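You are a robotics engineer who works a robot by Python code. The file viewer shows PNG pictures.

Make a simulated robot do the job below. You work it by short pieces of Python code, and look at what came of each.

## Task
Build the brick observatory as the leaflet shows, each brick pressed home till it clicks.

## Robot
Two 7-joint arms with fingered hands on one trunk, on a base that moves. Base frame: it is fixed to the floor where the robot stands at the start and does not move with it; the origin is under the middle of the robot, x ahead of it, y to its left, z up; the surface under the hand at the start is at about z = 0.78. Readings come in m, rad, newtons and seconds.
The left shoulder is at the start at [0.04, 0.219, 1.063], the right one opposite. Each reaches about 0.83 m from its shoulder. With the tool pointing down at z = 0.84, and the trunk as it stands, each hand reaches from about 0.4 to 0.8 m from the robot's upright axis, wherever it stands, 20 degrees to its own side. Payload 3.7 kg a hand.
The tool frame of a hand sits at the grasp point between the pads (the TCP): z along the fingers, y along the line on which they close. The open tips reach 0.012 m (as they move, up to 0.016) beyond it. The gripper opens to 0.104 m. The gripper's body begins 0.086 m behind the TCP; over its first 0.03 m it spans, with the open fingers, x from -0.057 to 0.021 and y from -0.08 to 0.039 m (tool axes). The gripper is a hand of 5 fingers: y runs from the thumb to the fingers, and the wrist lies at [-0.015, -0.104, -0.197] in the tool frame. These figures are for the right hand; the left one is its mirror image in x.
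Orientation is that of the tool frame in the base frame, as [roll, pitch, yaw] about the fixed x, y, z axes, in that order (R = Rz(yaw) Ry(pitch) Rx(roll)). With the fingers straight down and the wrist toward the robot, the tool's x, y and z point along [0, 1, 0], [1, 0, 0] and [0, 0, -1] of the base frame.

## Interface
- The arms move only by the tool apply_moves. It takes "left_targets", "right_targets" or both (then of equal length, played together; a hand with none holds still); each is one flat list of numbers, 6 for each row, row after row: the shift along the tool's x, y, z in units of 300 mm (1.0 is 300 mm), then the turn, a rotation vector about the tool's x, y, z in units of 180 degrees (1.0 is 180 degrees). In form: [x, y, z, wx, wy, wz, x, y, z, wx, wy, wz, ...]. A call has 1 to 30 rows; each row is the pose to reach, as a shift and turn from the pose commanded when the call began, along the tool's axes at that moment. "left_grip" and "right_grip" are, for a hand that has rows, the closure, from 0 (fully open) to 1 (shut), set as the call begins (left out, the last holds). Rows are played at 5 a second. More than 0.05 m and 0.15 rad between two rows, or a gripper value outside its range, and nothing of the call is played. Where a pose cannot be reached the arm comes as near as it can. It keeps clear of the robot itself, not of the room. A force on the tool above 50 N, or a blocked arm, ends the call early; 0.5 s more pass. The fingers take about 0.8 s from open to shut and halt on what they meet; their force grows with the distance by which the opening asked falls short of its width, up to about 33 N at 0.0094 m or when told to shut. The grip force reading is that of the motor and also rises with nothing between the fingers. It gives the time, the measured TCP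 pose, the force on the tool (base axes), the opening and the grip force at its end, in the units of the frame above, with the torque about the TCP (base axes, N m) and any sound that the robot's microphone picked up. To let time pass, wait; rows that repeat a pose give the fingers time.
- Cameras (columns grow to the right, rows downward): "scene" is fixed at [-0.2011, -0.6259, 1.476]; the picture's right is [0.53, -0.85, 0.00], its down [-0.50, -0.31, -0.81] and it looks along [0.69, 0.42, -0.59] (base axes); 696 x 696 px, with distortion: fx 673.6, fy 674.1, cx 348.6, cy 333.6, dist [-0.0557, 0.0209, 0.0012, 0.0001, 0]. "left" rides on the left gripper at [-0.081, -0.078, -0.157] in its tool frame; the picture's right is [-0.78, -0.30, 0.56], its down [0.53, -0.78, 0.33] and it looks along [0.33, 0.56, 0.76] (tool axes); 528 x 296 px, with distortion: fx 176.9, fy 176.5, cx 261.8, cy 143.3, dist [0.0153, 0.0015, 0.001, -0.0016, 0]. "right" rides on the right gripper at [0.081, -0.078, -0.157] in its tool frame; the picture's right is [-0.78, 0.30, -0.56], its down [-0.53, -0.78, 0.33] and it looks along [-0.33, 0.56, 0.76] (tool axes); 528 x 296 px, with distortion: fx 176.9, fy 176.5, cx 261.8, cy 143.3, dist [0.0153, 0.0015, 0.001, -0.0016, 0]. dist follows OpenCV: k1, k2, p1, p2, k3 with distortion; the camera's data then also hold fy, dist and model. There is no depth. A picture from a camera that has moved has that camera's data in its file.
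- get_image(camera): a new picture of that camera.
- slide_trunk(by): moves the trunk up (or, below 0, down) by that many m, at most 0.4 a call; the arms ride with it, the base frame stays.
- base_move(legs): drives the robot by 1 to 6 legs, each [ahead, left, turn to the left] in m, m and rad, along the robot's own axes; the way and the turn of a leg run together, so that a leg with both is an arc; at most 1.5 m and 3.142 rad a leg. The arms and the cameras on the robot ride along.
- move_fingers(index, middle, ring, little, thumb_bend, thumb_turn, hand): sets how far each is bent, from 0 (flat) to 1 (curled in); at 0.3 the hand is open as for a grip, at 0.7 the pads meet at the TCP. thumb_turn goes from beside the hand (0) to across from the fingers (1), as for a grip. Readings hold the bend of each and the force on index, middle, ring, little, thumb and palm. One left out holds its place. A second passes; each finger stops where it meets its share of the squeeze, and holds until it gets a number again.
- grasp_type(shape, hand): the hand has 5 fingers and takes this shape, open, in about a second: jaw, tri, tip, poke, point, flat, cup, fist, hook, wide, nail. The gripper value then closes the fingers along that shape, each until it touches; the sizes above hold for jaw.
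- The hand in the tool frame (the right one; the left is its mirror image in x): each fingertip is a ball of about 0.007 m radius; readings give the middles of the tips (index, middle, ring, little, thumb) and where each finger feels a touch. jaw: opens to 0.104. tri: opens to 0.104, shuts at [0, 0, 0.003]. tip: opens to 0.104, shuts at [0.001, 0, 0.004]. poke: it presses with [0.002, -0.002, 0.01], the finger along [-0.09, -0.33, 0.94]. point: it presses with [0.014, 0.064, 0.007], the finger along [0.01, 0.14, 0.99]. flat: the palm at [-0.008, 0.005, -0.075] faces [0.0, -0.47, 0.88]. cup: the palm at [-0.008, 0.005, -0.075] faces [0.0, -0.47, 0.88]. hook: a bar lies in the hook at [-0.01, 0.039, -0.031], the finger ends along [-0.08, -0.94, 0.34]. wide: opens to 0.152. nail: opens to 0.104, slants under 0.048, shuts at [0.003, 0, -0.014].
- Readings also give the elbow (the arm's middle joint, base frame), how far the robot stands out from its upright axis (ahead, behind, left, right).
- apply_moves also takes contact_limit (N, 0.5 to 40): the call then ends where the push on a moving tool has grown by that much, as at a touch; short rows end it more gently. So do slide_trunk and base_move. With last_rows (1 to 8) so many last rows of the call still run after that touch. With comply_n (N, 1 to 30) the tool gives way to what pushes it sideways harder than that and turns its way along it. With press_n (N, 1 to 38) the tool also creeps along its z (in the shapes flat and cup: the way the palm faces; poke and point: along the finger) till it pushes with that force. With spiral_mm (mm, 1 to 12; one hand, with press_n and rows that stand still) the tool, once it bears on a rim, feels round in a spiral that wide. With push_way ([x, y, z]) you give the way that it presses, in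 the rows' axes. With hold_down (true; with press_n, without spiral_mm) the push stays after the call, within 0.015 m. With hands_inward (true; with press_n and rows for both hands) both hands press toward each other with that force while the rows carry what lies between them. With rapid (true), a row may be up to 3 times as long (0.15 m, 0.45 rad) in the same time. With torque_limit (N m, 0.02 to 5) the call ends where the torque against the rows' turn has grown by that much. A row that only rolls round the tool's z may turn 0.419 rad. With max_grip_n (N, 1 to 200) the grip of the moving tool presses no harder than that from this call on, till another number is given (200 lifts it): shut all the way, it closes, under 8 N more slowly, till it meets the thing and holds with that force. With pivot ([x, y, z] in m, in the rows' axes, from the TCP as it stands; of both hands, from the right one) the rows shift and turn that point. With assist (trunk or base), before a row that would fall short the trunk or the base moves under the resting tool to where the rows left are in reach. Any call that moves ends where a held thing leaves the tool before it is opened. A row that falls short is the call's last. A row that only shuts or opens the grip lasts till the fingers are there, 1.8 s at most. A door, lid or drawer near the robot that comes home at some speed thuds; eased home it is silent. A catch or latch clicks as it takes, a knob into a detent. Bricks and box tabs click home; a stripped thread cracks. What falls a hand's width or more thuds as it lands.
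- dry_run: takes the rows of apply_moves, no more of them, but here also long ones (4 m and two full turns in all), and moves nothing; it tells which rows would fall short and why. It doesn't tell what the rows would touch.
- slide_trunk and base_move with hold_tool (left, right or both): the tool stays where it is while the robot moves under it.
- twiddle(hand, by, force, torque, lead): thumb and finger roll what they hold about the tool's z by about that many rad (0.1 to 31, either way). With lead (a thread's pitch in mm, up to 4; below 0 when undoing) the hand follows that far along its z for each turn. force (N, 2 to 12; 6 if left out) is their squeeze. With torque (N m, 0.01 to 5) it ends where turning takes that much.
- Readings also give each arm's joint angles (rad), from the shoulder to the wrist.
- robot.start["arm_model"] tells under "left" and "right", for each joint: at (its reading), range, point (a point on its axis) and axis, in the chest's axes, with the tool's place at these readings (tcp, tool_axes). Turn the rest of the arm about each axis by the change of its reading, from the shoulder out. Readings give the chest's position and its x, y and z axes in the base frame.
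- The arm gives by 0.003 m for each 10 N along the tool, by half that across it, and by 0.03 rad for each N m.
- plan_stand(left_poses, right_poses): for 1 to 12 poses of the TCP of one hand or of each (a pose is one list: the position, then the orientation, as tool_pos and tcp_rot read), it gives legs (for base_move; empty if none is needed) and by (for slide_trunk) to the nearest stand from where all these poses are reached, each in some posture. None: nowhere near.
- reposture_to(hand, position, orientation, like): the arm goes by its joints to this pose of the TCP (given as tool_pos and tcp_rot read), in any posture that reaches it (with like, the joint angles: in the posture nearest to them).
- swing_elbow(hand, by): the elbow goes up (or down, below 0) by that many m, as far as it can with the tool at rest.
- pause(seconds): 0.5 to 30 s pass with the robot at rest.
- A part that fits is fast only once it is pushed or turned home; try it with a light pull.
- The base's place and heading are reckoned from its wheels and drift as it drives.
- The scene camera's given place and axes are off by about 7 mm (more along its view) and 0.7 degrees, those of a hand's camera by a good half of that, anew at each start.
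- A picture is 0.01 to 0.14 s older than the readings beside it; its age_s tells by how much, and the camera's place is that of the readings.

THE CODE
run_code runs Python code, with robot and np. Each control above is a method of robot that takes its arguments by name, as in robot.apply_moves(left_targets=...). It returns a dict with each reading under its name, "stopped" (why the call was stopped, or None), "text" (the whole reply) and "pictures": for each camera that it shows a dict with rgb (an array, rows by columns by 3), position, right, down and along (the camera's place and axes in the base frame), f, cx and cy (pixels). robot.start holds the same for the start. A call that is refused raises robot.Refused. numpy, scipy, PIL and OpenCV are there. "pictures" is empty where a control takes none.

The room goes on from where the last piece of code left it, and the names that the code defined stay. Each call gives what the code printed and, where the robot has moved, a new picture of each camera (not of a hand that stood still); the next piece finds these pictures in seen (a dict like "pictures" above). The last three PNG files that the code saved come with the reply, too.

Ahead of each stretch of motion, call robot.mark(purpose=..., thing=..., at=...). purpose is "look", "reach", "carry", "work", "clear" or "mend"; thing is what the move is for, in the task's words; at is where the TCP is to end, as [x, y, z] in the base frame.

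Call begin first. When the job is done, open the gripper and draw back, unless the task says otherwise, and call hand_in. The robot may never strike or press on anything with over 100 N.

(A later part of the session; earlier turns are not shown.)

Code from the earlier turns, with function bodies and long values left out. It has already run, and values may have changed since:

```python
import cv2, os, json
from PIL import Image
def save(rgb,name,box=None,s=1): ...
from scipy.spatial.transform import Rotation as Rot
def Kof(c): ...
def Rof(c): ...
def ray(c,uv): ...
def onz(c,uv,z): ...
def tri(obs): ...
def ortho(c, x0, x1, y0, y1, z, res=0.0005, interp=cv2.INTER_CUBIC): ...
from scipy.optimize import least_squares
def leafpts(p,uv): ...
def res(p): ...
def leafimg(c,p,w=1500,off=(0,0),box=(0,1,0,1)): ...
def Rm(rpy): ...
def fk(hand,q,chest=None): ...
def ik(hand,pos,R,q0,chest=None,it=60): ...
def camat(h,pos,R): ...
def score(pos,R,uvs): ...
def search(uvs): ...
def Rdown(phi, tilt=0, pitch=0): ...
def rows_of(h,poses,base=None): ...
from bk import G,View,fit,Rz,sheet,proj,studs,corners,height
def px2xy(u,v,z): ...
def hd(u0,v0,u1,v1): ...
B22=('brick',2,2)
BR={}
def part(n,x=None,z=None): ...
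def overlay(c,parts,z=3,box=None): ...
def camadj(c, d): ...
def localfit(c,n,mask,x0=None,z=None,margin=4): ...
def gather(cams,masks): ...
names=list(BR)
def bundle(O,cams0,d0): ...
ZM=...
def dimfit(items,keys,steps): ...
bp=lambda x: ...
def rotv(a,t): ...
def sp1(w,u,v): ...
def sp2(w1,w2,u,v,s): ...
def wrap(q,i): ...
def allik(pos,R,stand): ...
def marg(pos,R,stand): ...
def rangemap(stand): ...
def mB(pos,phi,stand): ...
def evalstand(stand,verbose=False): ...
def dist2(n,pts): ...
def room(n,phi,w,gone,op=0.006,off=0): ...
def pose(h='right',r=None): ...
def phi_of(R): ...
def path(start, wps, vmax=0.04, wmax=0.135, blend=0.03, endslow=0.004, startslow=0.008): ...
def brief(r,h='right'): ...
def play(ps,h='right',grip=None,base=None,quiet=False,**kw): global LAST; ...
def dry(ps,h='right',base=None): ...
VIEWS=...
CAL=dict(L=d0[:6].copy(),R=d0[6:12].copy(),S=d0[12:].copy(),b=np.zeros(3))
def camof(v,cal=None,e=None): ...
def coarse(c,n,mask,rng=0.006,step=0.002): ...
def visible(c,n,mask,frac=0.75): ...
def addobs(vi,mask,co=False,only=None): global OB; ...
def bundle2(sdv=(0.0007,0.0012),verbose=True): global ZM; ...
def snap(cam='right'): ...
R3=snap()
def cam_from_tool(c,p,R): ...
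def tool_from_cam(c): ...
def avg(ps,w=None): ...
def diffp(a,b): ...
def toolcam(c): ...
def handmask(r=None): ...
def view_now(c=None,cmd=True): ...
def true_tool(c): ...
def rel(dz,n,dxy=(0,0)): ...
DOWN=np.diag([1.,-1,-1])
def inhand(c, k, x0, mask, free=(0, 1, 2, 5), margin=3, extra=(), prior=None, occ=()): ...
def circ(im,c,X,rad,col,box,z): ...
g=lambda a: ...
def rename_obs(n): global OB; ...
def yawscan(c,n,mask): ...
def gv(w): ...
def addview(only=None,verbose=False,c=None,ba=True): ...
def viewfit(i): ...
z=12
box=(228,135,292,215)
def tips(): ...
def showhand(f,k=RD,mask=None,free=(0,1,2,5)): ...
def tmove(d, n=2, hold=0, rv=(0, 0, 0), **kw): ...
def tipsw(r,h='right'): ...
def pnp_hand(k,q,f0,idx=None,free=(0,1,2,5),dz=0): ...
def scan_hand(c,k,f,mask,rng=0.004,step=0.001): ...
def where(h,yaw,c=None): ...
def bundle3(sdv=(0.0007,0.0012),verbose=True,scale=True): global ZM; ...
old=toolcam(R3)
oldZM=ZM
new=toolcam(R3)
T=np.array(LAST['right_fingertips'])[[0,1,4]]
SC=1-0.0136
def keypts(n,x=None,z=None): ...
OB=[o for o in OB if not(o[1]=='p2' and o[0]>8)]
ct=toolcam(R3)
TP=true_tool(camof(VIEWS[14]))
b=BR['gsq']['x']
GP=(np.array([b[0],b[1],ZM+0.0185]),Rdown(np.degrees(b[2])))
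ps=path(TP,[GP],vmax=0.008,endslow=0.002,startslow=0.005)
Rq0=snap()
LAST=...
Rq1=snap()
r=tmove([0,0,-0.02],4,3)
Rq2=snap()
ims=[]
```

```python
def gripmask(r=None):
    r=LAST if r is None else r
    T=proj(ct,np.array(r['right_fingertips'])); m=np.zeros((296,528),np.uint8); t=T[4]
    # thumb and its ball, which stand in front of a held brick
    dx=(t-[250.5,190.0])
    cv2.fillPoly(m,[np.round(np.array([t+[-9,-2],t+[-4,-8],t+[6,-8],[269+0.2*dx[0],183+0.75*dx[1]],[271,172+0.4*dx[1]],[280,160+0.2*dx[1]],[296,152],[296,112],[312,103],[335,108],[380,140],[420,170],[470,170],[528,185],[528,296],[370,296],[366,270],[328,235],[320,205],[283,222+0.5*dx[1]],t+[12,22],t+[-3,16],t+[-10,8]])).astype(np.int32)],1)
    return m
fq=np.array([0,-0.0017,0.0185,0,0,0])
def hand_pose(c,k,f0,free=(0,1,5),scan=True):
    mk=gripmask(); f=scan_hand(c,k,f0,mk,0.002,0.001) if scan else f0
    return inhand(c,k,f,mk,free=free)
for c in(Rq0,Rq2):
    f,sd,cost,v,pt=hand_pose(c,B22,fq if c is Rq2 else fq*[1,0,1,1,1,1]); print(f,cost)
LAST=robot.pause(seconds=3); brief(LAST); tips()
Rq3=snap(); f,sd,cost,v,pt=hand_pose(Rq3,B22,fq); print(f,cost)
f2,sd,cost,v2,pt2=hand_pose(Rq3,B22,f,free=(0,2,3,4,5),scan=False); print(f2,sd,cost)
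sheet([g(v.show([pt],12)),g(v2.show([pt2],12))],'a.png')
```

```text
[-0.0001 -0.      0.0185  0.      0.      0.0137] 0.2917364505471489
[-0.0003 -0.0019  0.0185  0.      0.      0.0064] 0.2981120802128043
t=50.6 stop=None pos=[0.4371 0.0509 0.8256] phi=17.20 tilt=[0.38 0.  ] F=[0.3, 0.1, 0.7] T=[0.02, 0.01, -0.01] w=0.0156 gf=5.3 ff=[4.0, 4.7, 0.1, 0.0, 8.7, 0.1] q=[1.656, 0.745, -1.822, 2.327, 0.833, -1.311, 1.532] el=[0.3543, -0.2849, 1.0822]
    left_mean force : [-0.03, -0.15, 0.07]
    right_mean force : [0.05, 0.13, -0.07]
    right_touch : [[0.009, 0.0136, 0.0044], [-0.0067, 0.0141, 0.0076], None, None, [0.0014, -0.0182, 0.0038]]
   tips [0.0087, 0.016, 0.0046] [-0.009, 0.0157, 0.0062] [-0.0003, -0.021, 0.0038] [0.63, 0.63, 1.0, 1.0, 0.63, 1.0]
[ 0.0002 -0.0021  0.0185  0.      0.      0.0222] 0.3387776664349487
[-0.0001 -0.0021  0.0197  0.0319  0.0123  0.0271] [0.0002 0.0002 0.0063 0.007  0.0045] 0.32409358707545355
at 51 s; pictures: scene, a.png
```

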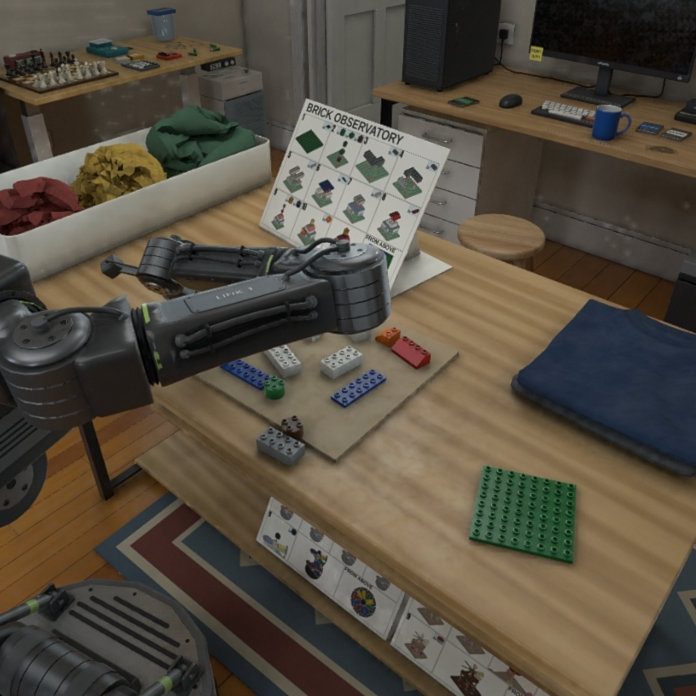

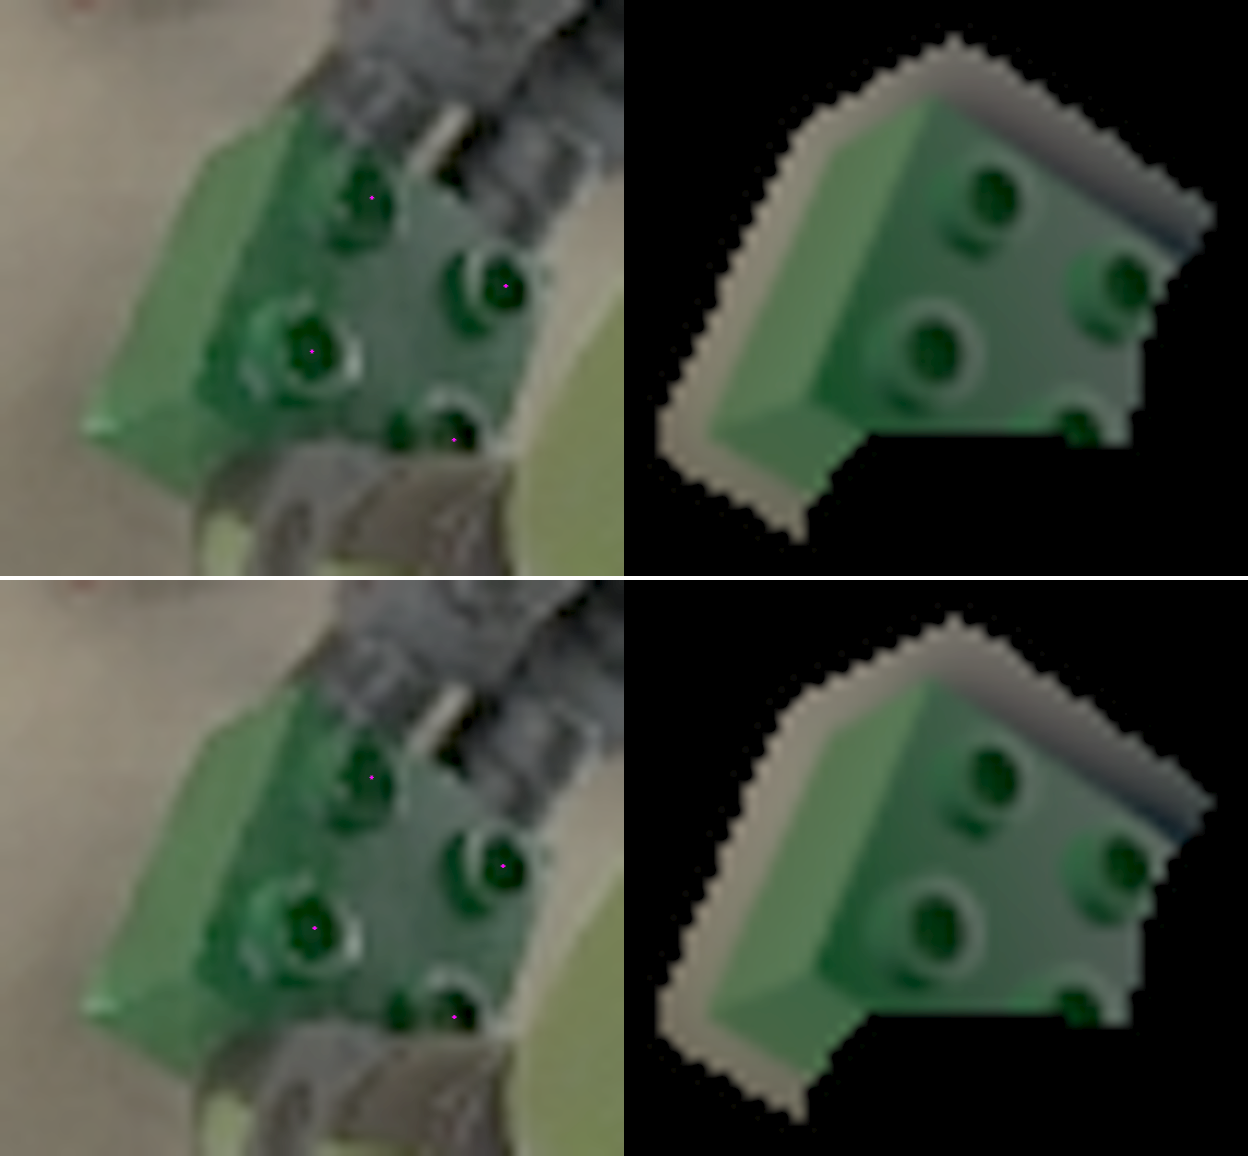

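```python
def now(c=None):
    c=snap() if c is None else c
    return avg([pose(),tool_from_cam(c)])
b=BR['brown']['x']+[0.0005,0.002,0]; Rt=Rdown(np.degrees(b[2]))
robot.mark(purpose='carry',thing='green square brick',at=[b[0],b[1],ZM+0.038])
TP=now(Rq3); HP=(np.array([b[0],b[1],ZM+0.07])-Rt[:,0]*0.028,Rt)
ps=path(TP,[(np.r_[TP[0][:2],ZM+0.09],TP[1]),(np.r_[HP[0][:2],ZM+0.09],Rt),HP],blend=0.025,vmax=0.035); print(len(ps),dry(ps,base=TP))
play(ps,base=TP); tips()
Rq4=snap(); save(g(Rq4['rgb']),'a.png',(160,110,320,230),9)
```

```text
12 every row is in reach
t=54.2 stop=None pos=[ 0.3931 -0.192   0.8531] phi=60.00 tilt=[-0.32  0.17] F=[0.0, 0.0, -1.0] T=[-0.04, -0.01, 0.01] w=0.0156 gf=6.5 ff=[4.0, 4.7, 0.0, 0.1, 8.8, 0.1] q=[1.752, 1.721, -1.778, 2.168, 1.887, -1.002, -0.602] el=[0.0942, -0.4273, 1.0552]
    right_touch : [[0.009, 0.014, 0.0044], [-0.0067, 0.0137, 0.0071], None, None, [0.0011, -0.0185, 0.0035]]
    right joints allow a turn about the tool's z of : [0.873, -2.967]
   tips [0.0087, 0.016, 0.0046] [-0.009, 0.0157, 0.0062] [-0.0003, -0.021, 0.0038] [0.63, 0.63, 1.0, 1.0, 0.63, 1.0]
at 54 s; pictures: scene, right, a.png
```

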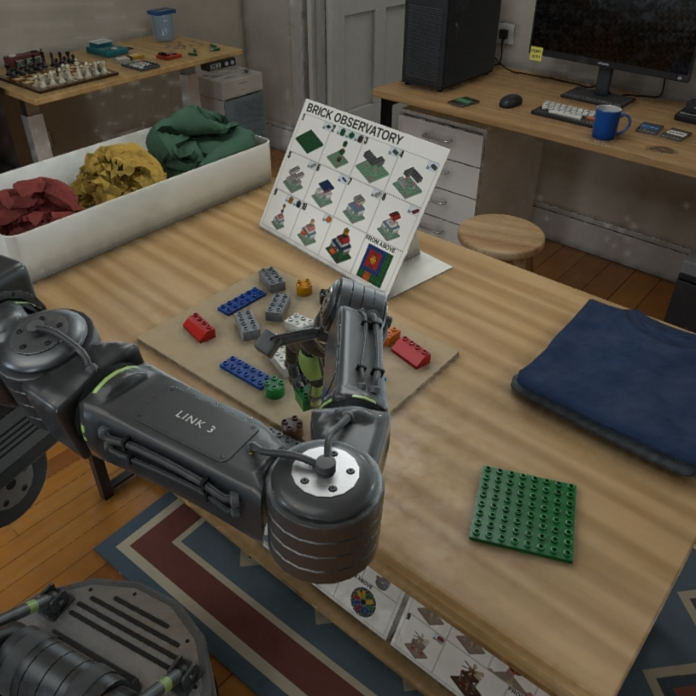

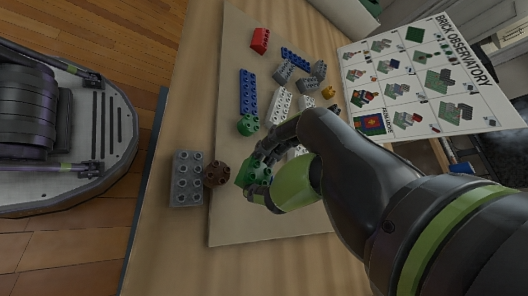

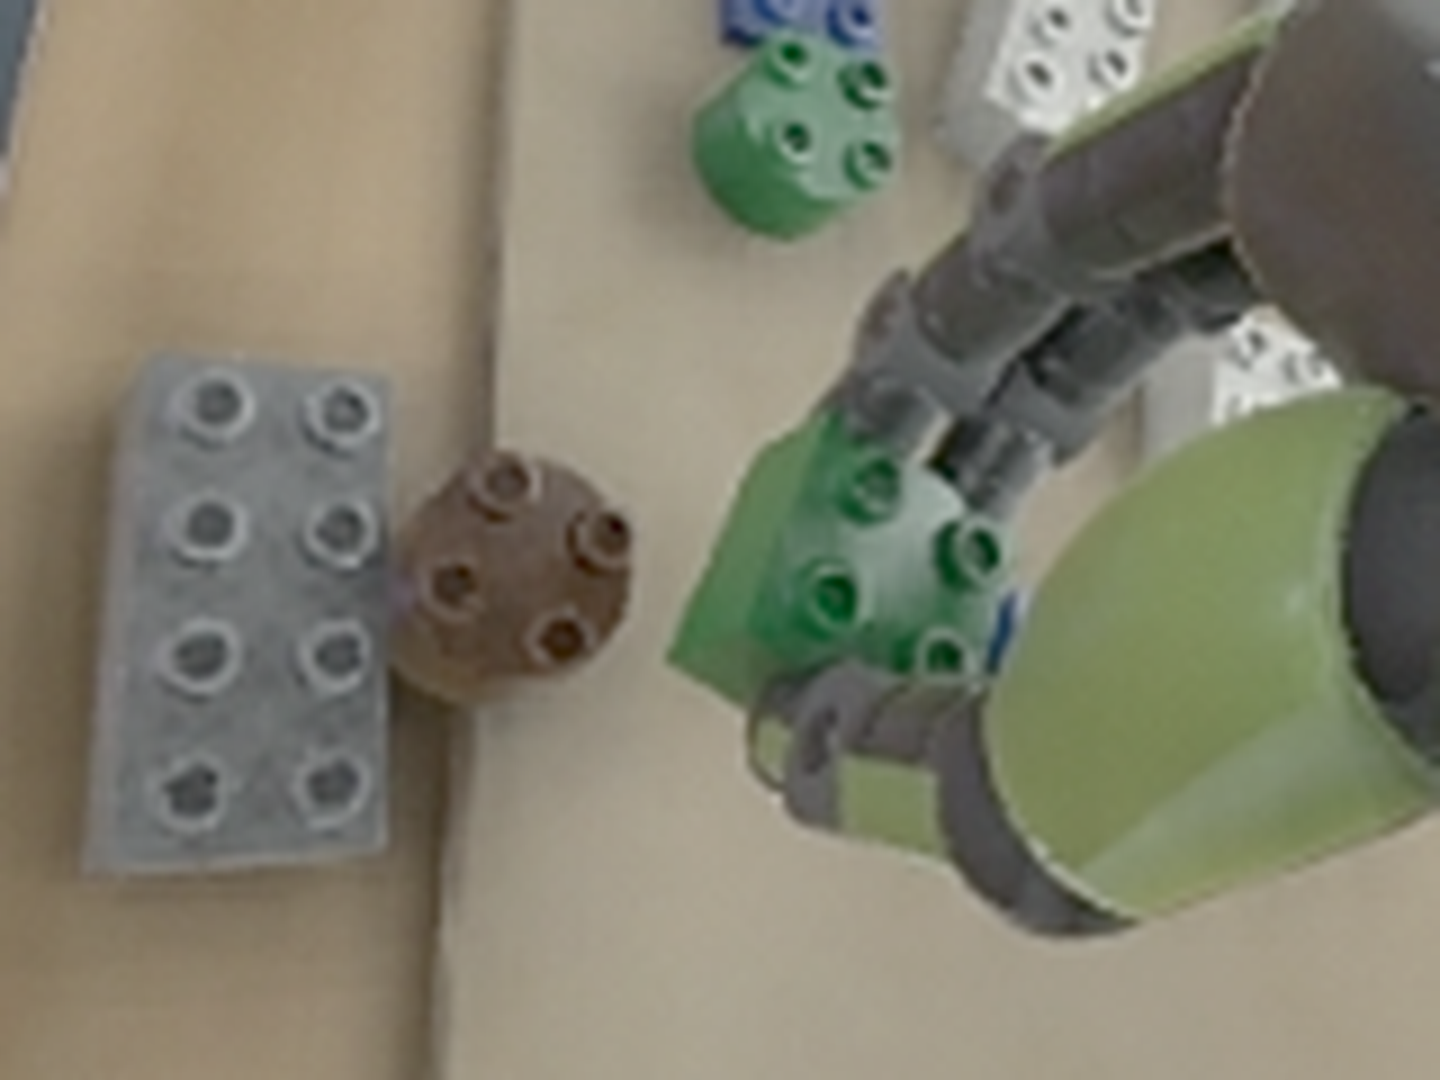

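```python
def fullmask(): return handmask()|gripmask()
def addview(only=None,verbose=False,c=None,extra=None):
    c=snap() if c is None else c
    VIEWS.append(dict(c=cam_from_tool(c,*avg([pose(),tool_from_cam(c)])),t='R',stand=1)); i=len(VIEWS)-1; hm=fullmask()
    if extra is not None: hm=hm|extra
    o=addobs(i,hm,only=only); viewfit(i); o=addobs(i,hm,only=only); viewfit(i)
    if verbose: print(o,(VIEWS[i]['e']*1000).round(1))
    return i
def heldmask(pt,d=2):
    m=np.zeros((296,528),np.uint8); cv2.fillConvexPoly(m,cv2.convexHull(np.round(proj(ct,corners(pt[0],G['hs'])@pt[2].T+pt[1])).astype(np.int32)),1)
    return cv2.dilate(m,np.ones((2*d+1,)*2,np.uint8))
BR['gsq']['gone']=True; BR['p2']['gone']=True
fq,sd,cost,v,ptq=hand_pose(Rq4,B22,[0,-0.002,0.0187,0,0,0.015]); print(fq,cost)
i=addview(c=Rq4,verbose=True,extra=heldmask(ptq)); cN=camof(VIEWS[i]); TP=true_tool(cN); print(TP[0]-[0,0,ZM],phi_of(TP[1]))
px=lambda a,o=(160,110),z=9:np.array(a)/z-0.5+o
X=onz(cN,px([[505,484],[456,583],[604,538],[561,638]]),ZM+G['H']+G['hs']); d=X[0]-X[1]+X[2]-X[3]; print(np.linalg.norm(d)/2)
BR['brown']['x']=np.r_[X.mean(0)[:2],np.arctan2(d[1],d[0])]; print(BR['brown']['x'])
X=onz(cN,px([[217,404],[343,413],[191,793],[331,786]]),ZM-0.004+G['H']+G['hs']); d=(X[2]+X[3]-X[0]-X[1]); print(np.linalg.norm(d)/2/3,G['p'])
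BR['g1']['x']=np.r_[X.mean(0)[:2],np.arctan2(d[1],d[0])]
v=View(cN,[part('g1',z=ZM-0.004)],4,occ=[part('brown')]); x,sd,cost=fit([v],lambda x:[[part('g1',x[:3],x[3])]],np.r_[BR['g1']['x'],ZM-0.004],[.0006,.0006,.02,.001]); print('g1',x,sd)
BR['g1']['x']=x[:3]; ZT=x[3]
v=View(cN,[part('brown')],3,occ=[part('g1',z=ZT)],mask=heldmask(ptq)); x,sd,cost=fit([v],lambda x:[[part('brown',x)]],BR['brown']['x'],[.0006,.0006,.03]); print('brown',x,sd); BR['brown']['x']=x
E=onz(cN,px([[519,20],[497,420],[474,730],[452,1040]]),ZM); print(E)
n=np.polyfit(E[:,1],E[:,0],1); print('inside by',x[0]-np.polyval(n,x[1]))
X=onz(cN,px([[792,55],[866,84],[797,140],[870,163]]),ZM+G['H']+G['hs']); d=X[0]-X[2]+X[1]-X[3]
BR['ground']['x']=np.r_[X.mean(0)[:2],np.arctan2(d[1],d[0])]; rename_obs('ground'); BR['ground']['gone']=False; BR['p2']['gone']=False
for n_ in('ground','p2'): BR[n_]['x']=localfit(cN,n_,fullmask())[0]; print(n_,BR[n_]['x'])
rename_obs('p2')
Image.fromarray(g(overlay(cN,[part(n) for n in BR if n not in('g1','gsq')]+[part('g1',z=ZT)],7,(150,50,340,230)))).save('a.png')
```

```text
[ 0.     -0.0023  0.0187  0.      0.      0.0316] 0.7457252362706618
[('g2', [-0.3, -0.3, 0.4]), ('g3', [0.1, -0.1, 0.2]), ('g4', [-0.2, -0.4, -0.3]), ('w6a', [0.0, 0.3, 0.6]), ('p3', [-0.1, -0.1, -0.1]), ('gold', [-0.4, -0.3, 3.5]), ('r2', [0.0, 0.0, 0.1])] [ 0.2  0.2 -0.3  0.5  0.7 -0.1]
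[ 0.3933 -0.1913  0.0683] 59.9878595337398
0.015215956061828113
[ 0.3657 -0.1801  1.0726]
0.01579650046356025 0.015782400000000002
g1 [ 0.334  -0.182  -1.6198  0.7806] [0.0001 0.0001 0.0014 0.0002]
brown [ 0.3658 -0.1802  1.0693] [0.0001 0.0001 0.0062]
[[ 0.3787 -0.0825  0.786 ]
 [ 0.3708 -0.1535  0.786 ]
 [ 0.3649 -0.1992  0.786 ]
 [ 0.3601 -0.2385  0.786 ]]
inside by -0.0013678060776920464
ground [ 0.4245 -0.1027  1.4857]
p2 [ 0.4376 -0.0342 -1.6761]
at 54 s; pictures: a.png
```

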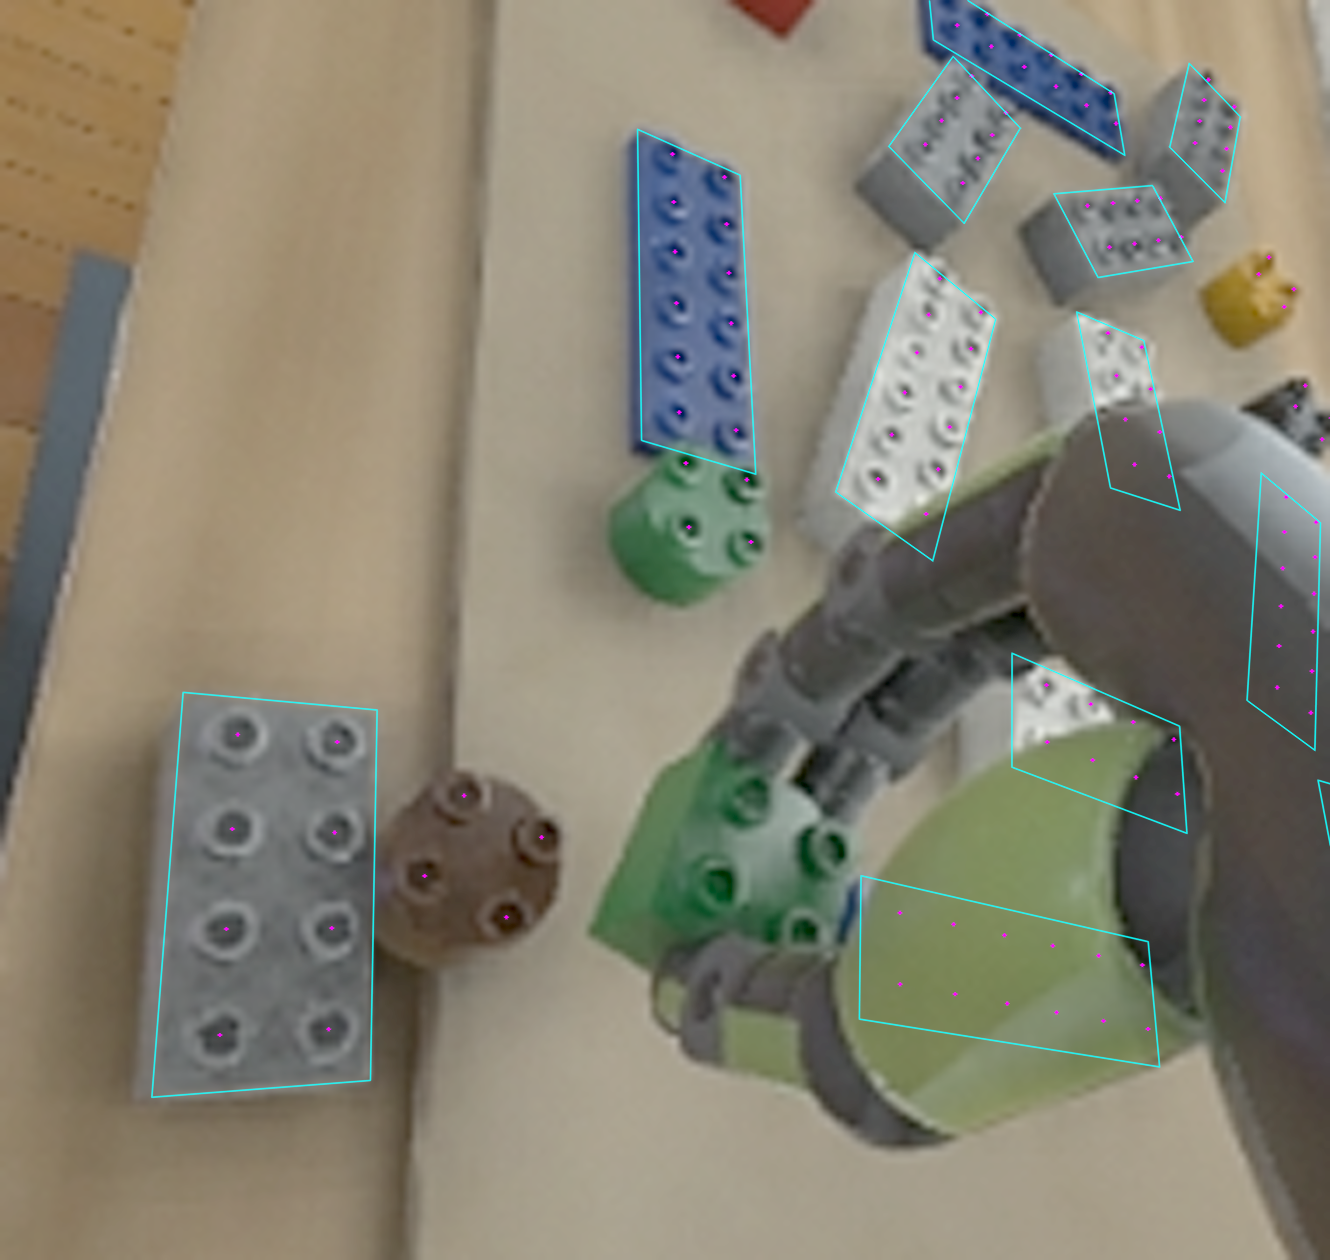

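```python
a=BR['g1']['x']; ang=a[2]+np.pi; u=np.array([np.sin(ang),-np.cos(ang),0]); Rp=Rdown(np.degrees(ang)-1.5)
c0=np.array([a[0],a[1],ZT+0.0277])-Rp@np.r_[fq[:2],0]
A=c0-u*(2*G['p']+0.005); B=c0-u*(2*G['p']-0.0135); print(u,A,B)
ps1=path(TP,[(np.r_[A[:2],ZM+0.066],Rp),(A+[0,0,0.004],Rp)],blend=0.012,vmax=0.025)
ps2=path(ps1[-1],[(A,Rp),(B,Rp)],blend=0.003,vmax=0.004,startslow=0.003,endslow=0.002)
bn=np.r_[BR['brown']['x'][:2],0]+u*0.0135; HP=(bn+[0,0,ZM+0.068]-Rdown(61)[:,0]*0.026,Rdown(61))
ps3=path(ps2[-1],[(B-u*0.002+[0,0,0.004],Rp),(np.r_[(B-u*0.002)[:2],ZM+0.068],Rp),HP],blend=0.012,vmax=0.025)
print(len(ps1),len(ps2),len(ps3),dry(ps1+ps2+ps3,base=TP))
if 'every' in dry(ps1+ps2+ps3,base=TP):
    robot.mark(purpose='mend',thing='brown round brick, back onto the mat',at=B.tolist())
    r=play(ps1+ps2,base=TP)
    save(g(snap()['rgb']),'b.png',(160,110,360,260),6)
    robot.mark(purpose='carry',thing='green square brick',at=[bn[0],bn[1],ZM+0.038])
    r=play(ps3,base=ps2[-1]); tips()
    Rq5=snap(); save(g(Rq5['rgb']),'a.png',(160,110,320,230),9)
```

```text
[ 0.9988 -0.049   0.    ] [ 0.2976 -0.1779  0.8083] [ 0.3161 -0.1789  0.8083]
7 6 7 every row is in reach
t=57.3 stop=None pos=[ 0.3188 -0.1778  0.8097] phi=85.67 tilt=[ 0.09 -0.29] F=[-1.1, 0.7, 0.7] T=[0.02, -0.02, -0.03] w=0.0147 gf=6.1 ff=[0.0, 0.0, 0.1, 0.0, 0.0, 0.1] q=[1.712, 1.791, -1.913, 2.255, 1.986, -1.077, -1.1] el=[0.0728, -0.426, 1.0511]
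    right joints allow a turn about the tool's z of : [0.698, -2.967]
t=59.3 stop=None pos=[ 0.4031 -0.1937  0.8526] phi=60.63 tilt=[-0.03  0.  ] F=[0.1, 1.3, 0.1] T=[0.05, -0.02, 0.0] w=0.0158 gf=5.9 ff=[3.9, 3.6, 0.1, 0.0, 7.6, 0.1] q=[1.796, 1.688, -1.831, 2.133, 1.885, -1.004, -0.62] el=[0.1037, -0.4271, 1.0585]
    right_touch : [[0.0092, 0.0138, 0.0038], [-0.0089, 0.0144, 0.0053], None, None, [0.0008, -0.0175, 0.0042]]
    right joints allow a turn about the tool's z of : [1.047, -2.967]
   tips [0.009, 0.0166, 0.0045] [-0.009, 0.0159, 0.004] [-0.0004, -0.0201, 0.0039] [0.62, 0.63, 1.0, 1.0, 0.63, 1.0]
at 59 s; pictures: scene, right, b.png, a.png
```

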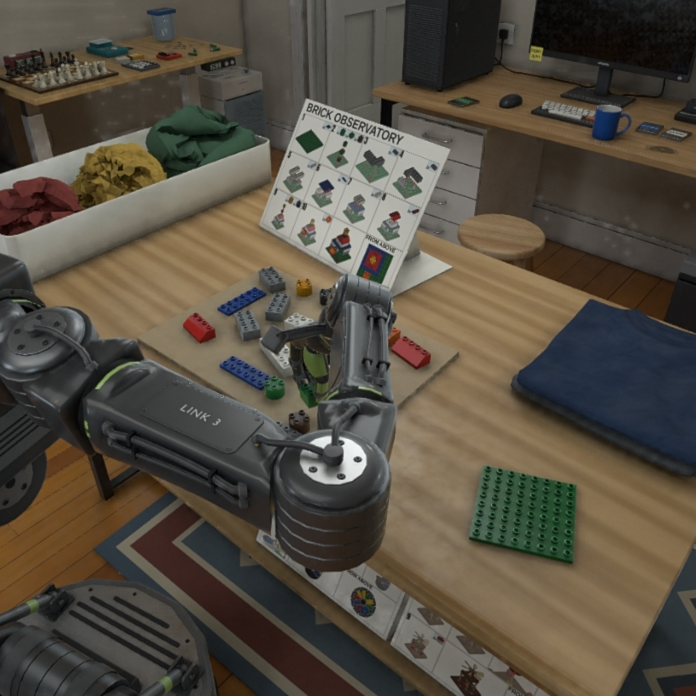

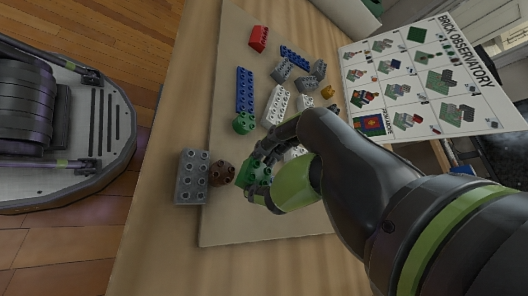

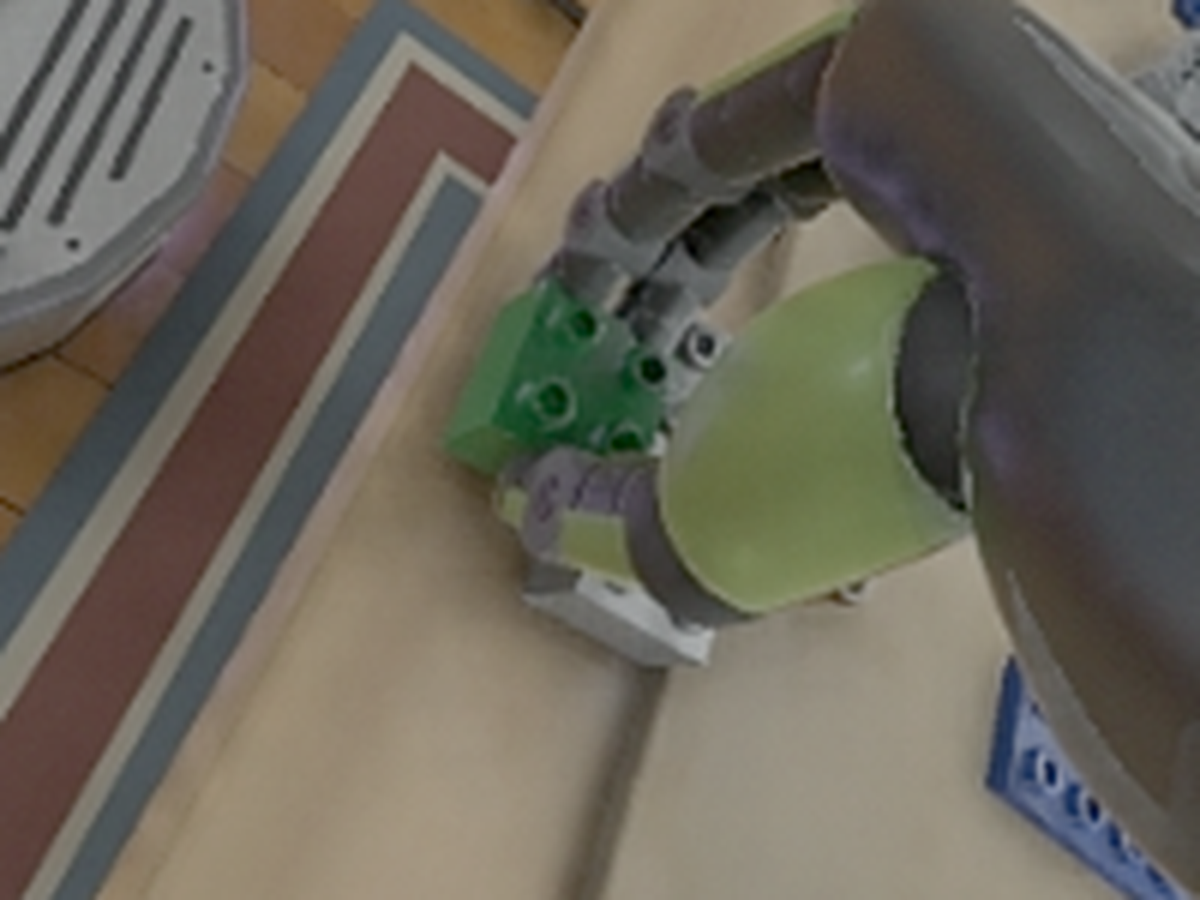

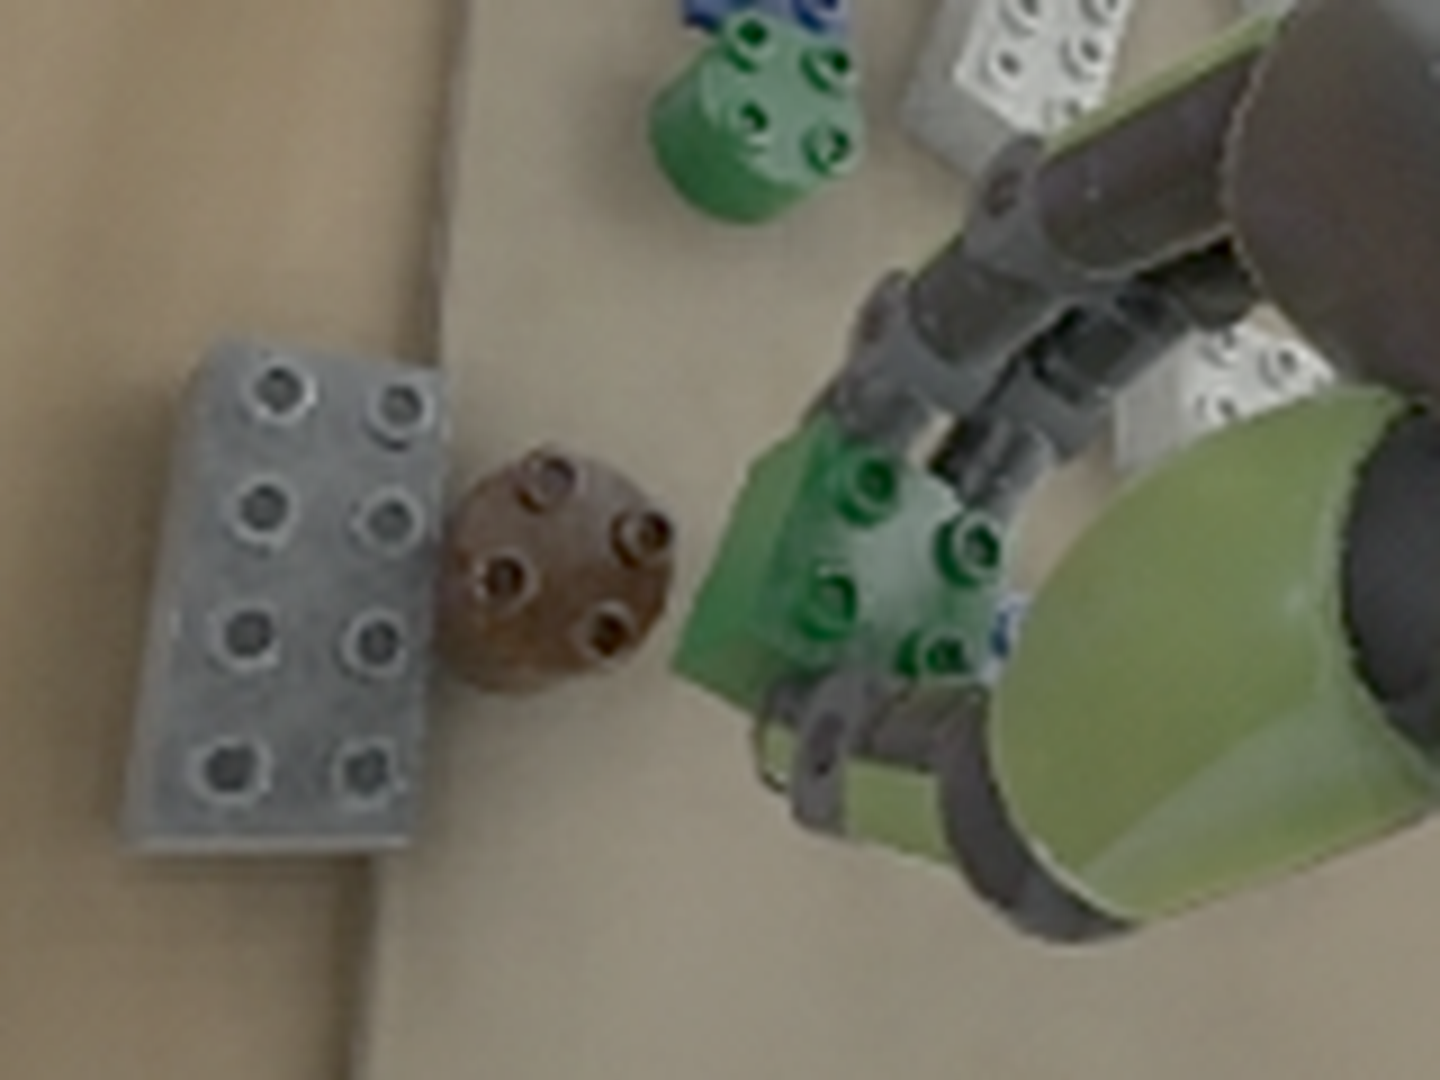

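```python
import inspect
c=snap(); cs=snap('scene')
print(pose(), phi_of(pose()[1]))
print(now(c))
save(g(c['rgb']),'a.png',None,2)
save(g(c['rgb']),'b.png',(160,110,330,230),6)
save(cs['rgb'],'c.png',None,1.5)
print(BR['brown'],BR['g1'])
print(fq)
```

```text
(array([ 0.4031, -0.1937,  0.8526]), array([[-0.8715,  0.4904,  0.0003],
       [ 0.4904,  0.8715,  0.0005],
       [-0.    ,  0.0006, -1.    ]])) 60.63060433989342
(array([ 0.4032, -0.1929,  0.8531]), array([[-0.8717,  0.4901,  0.0007],
       [ 0.4901,  0.8717, -0.    ],
       [-0.0006,  0.0003, -1.    ]]))
{'k': ('round', 2, 2), 'x': array([ 0.3658, -0.1802,  1.0693]), 'gone': True} {'k': ('brick', 4, 2), 'x': array([ 0.334 , -0.182 , -1.6198]), 'gone': True}
[ 0.     -0.0023  0.0187  0.      0.      0.0316]
at 59 s; pictures: a.png, b.png, c.png
```

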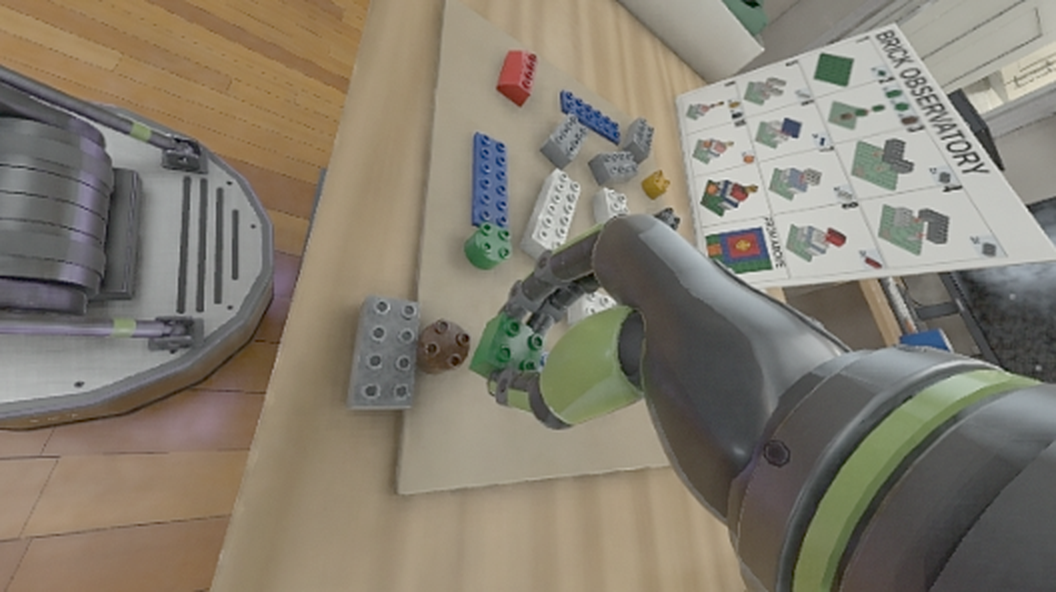

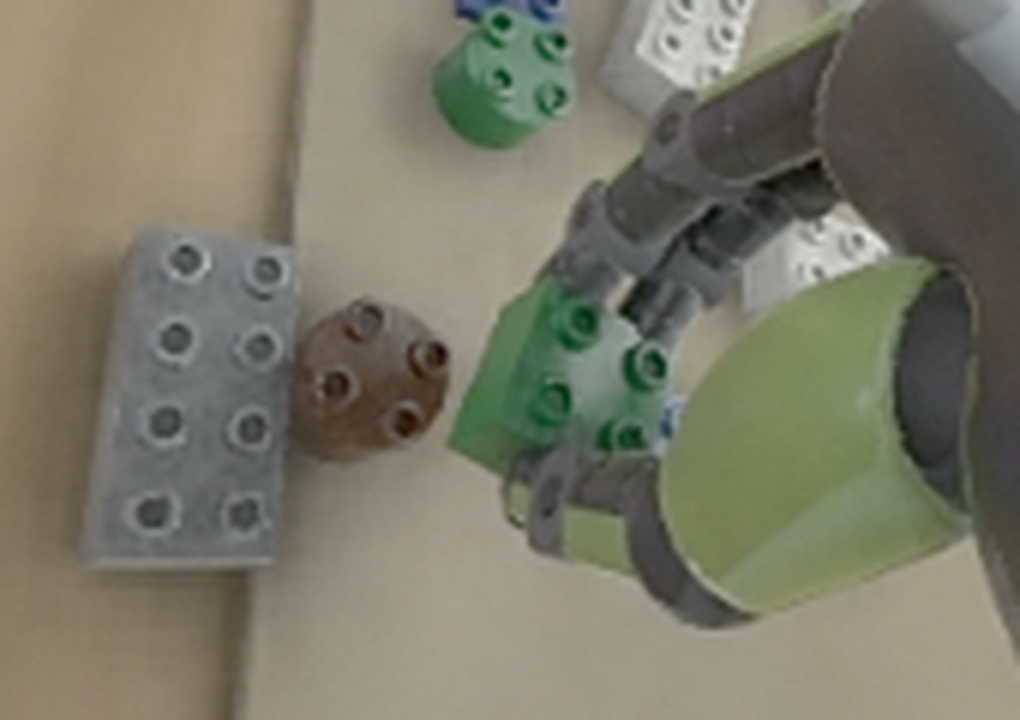

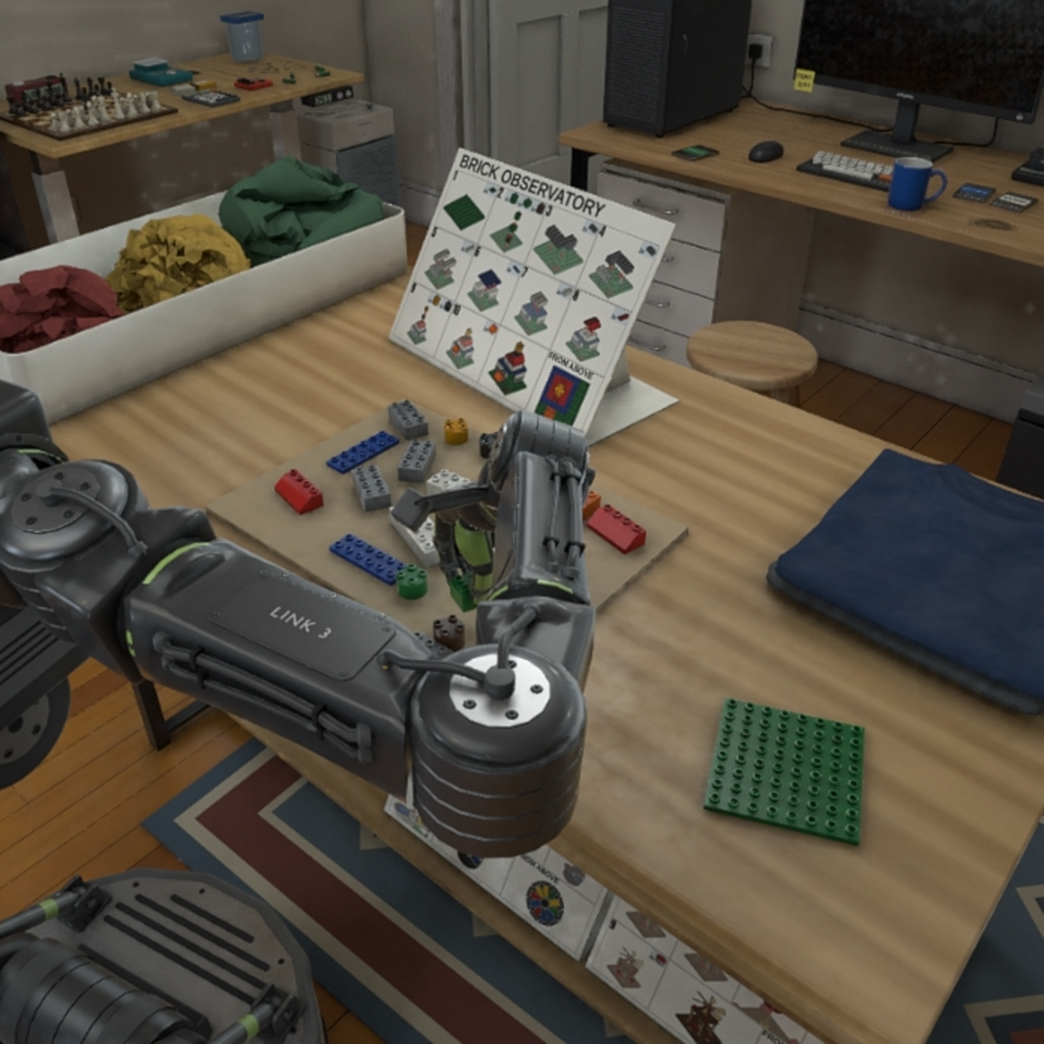

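```python
i5=addview(verbose=True,c=c)
cc=camof(VIEWS[i5]); TP,TR=true_tool(cc); print('true tool',TP,phi_of(TR))
H=G['H'] if 'H' in G else 0.01894
print(G)
pb=onz(cc,px([(550,479),(503,579),(645,532),(606,634)]),ZM+0.01894+0.0041); print(pb,pb.mean(0))
pg=onz(cc,px([(281,391),(400,408),(231,768),(367,772)]),ZT+0.01894+0.0041); print(pg,pg.mean(0))
d=pb[0]-pb[1]+pb[2]-pb[3]; print(np.degrees(np.arctan2(d[1],d[0]))); d=pb[0]-pb[2]+pb[1]-pb[3]; print(np.degrees(np.arctan2(d[1],d[0])))
d=pg[0]-pg[2]+pg[1]-pg[3]; print(np.degrees(np.arctan2(d[1],d[0])))
```

```text
[('g2', [-0.2, -0.3, 0.3]), ('g3', [0.2, -0.2, 0.2]), ('g4', [-0.6, -0.5, 0.1]), ('w6a', [-0.1, 0.1, 0.1]), ('p2', [-0.1, -0.1, -0.1]), ('p3', [-0.1, -0.1, 0.1]), ('ground', [-0.0, 0.1, -1.7]), ('gold', [-0.1, -0.4, 0.3]), ('r2', [-0.0, 0.0, 0.2])] [-0.2 -0.3 -0.1  1.2 -0.  -0.8]
true tool [ 0.403  -0.1923  0.8533] 60.72885671718733
{'p': 0.015782400000000002, 'H': 0.018938879999999998, 'hp': 0.00631296, 'hb': 0.00631296, 'rs': 0.004636080000000001, 'hs': 0.00414288, 'ri': 0.0029592000000000004, 'lip': 0.0054252, 'gap': 0.0001, 'dh': 0.0034524000000000004}
[[ 0.3779 -0.1709  0.8091]
 [ 0.3707 -0.1846  0.8091]
 [ 0.3915 -0.1783  0.8091]
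 [ 0.3847 -0.1923  0.8091]] [ 0.3812 -0.1815  0.8091]
[[ 0.3441 -0.1584  0.8036]
 [ 0.3594 -0.16    0.8036]
 [ 0.3388 -0.2054  0.8036]
 [ 0.3545 -0.2072  0.8036]] [ 0.3492 -0.1828  0.8036]
63.22927554401873
151.37162660771142
83.78672137007112
at 59 s; pictures: none, as the robot has not moved
```

```python
BR['brown']['x']=np.array([0.3812,-0.1815,np.radians(62.3)]); BR['g1']['x']=np.array([0.3492,-0.1828,np.radians(83.8)])
f,sd,cost,v,pt=hand_pose(c,B22,fq); print('held',f.round(4),sd,cost)
mk=fullmask()|heldmask(pt)
vv=View(cc,[part('brown')],3,mask=mk,occ=[part('g1',None,ZT)],S=4)
xb,sd,cost=fit([vv],lambda x:[[part('brown',x)]],BR['brown']['x'],[0.0007,0.0007,0.03]); print(xb,np.degrees(xb[2]),sd,cost)
vv2=View(cc,[part('g1',None,ZT)],3,mask=mk,occ=[part('brown')],S=4)
xg,sd,cost=fit([vv2],lambda x:[[part('g1',x,ZT)]],BR['g1']['x'],[0.0007,0.0007,0.03]); print(xg,np.degrees(xg[2]),sd,cost)
c2=dict(cc); c2['rgb']=g(c['rgb'])
hp=(B22,TP+TR@pt[1],TR@pt[2],'h')
save(overlay(c2,[part('brown',xb),part('g1',xg,ZT),hp],8,(165,135,290,215)),'a.png')
```

```text
held [-0.     -0.0023  0.0187  0.      0.      0.0113] [0.0001 0.0001 0.0044] 0.7303708970628542
[ 0.3816 -0.1816  1.0631] 60.91109175609319 [0.0001 0.0001 0.0056] 0.20626662790123426
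[ 0.3491 -0.1827  1.4657] 83.97841698697123 [0.     0.     0.0016] 0.26970582952373306
at 59 s; pictures: a.png
```

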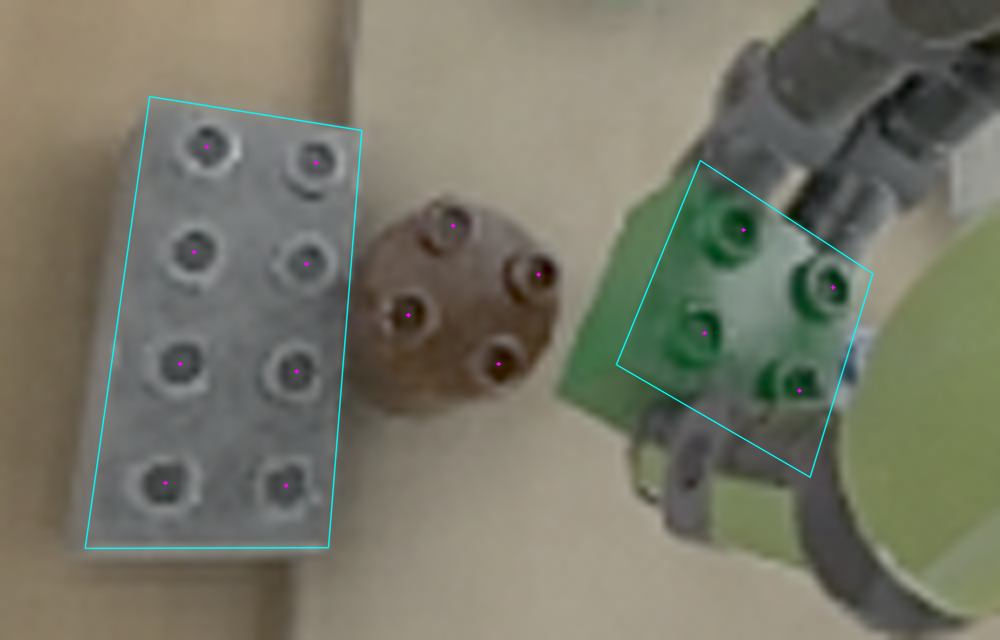

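```python
BR['brown']['x']=xb; BR['g1']['x']=xg
f2,sd,cost,v,pt2=inhand(c,B22,f,gripmask(),free=(0,1,3,4,5)); print(f2.round(4),sd,cost)
fq=f
def held_R(f): return Rot.from_rotvec([f[3],f[4],0]).as_matrix()@Rz(f[5])@DOWN
def tool_for(f,p,yaw,phi0):
    # tool pose that puts the held brick (pose f in tool) with bottom centre at p, upright, yaw (mod 90 deg) nearest to hand heading phi0
    best=None
    for q in range(4):
        Rw=Rz(yaw+q*np.pi/2); R=Rw@held_R(f).T; d=abs((phi_of(R)-phi0+180)%360-180)
        if best is None or d<best[0]: best=(d,np.array(p)-R@f[:3],R)
    return best[1],best[2]
Pt,Rt=tool_for(fq,[xb[0],xb[1],ZM+G['H']],xb[2],61); print(Pt,phi_of(Rt))
ps=path((TP,TR),[(Pt+[0,0,0.018],Rt),(Pt+[0,0,0.0070],Rt)],blend=0.012)
print(len(ps),[p[0].round(4) for p in ps])
robot.mark(purpose='carry',thing='green square brick onto the brown round brick',at=Pt.tolist())
r=play(ps+[ps[-1]],base=(TP,TR))
c=snap(); save(g(c['rgb']),'b.png',(200,125,310,225),9)
```

```text
[-0.0003 -0.0034  0.0187  0.0671 -0.0199  0.0298] [0.0001 0.0001 0.0067 0.0062 0.0044] 0.6853283564005527
[ 0.3826 -0.1796  0.8237] 61.558302303863414
4 [array([ 0.3958, -0.1878,  0.8492]), array([ 0.3861, -0.1817,  0.8432]), array([ 0.3826, -0.1796,  0.8357]), array([ 0.3826, -0.1796,  0.8307])]
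t=60.6 stop=None pos=[ 0.3824 -0.1789  0.8303] phi=61.89 tilt=[0.09 0.06] F=[0.1, -0.2, 1.0] T=[0.01, 0.03, -0.01] w=0.0158 gf=5.4 ff=[3.9, 3.7, 0.0, 0.0, 7.7, 0.0] q=[1.744, 1.723, -1.868, 2.21, 1.831, -0.929, -0.614] el=[0.0943, -0.427, 1.056]
    right_touch : [[0.0096, 0.0139, 0.0042], [-0.0079, 0.0143, 0.0048], None, None, [-0.0003, -0.0176, 0.004]]
    right joints allow a turn about the tool's z of : [0.698, -3.142]
at 61 s; pictures: scene, right, b.png
```

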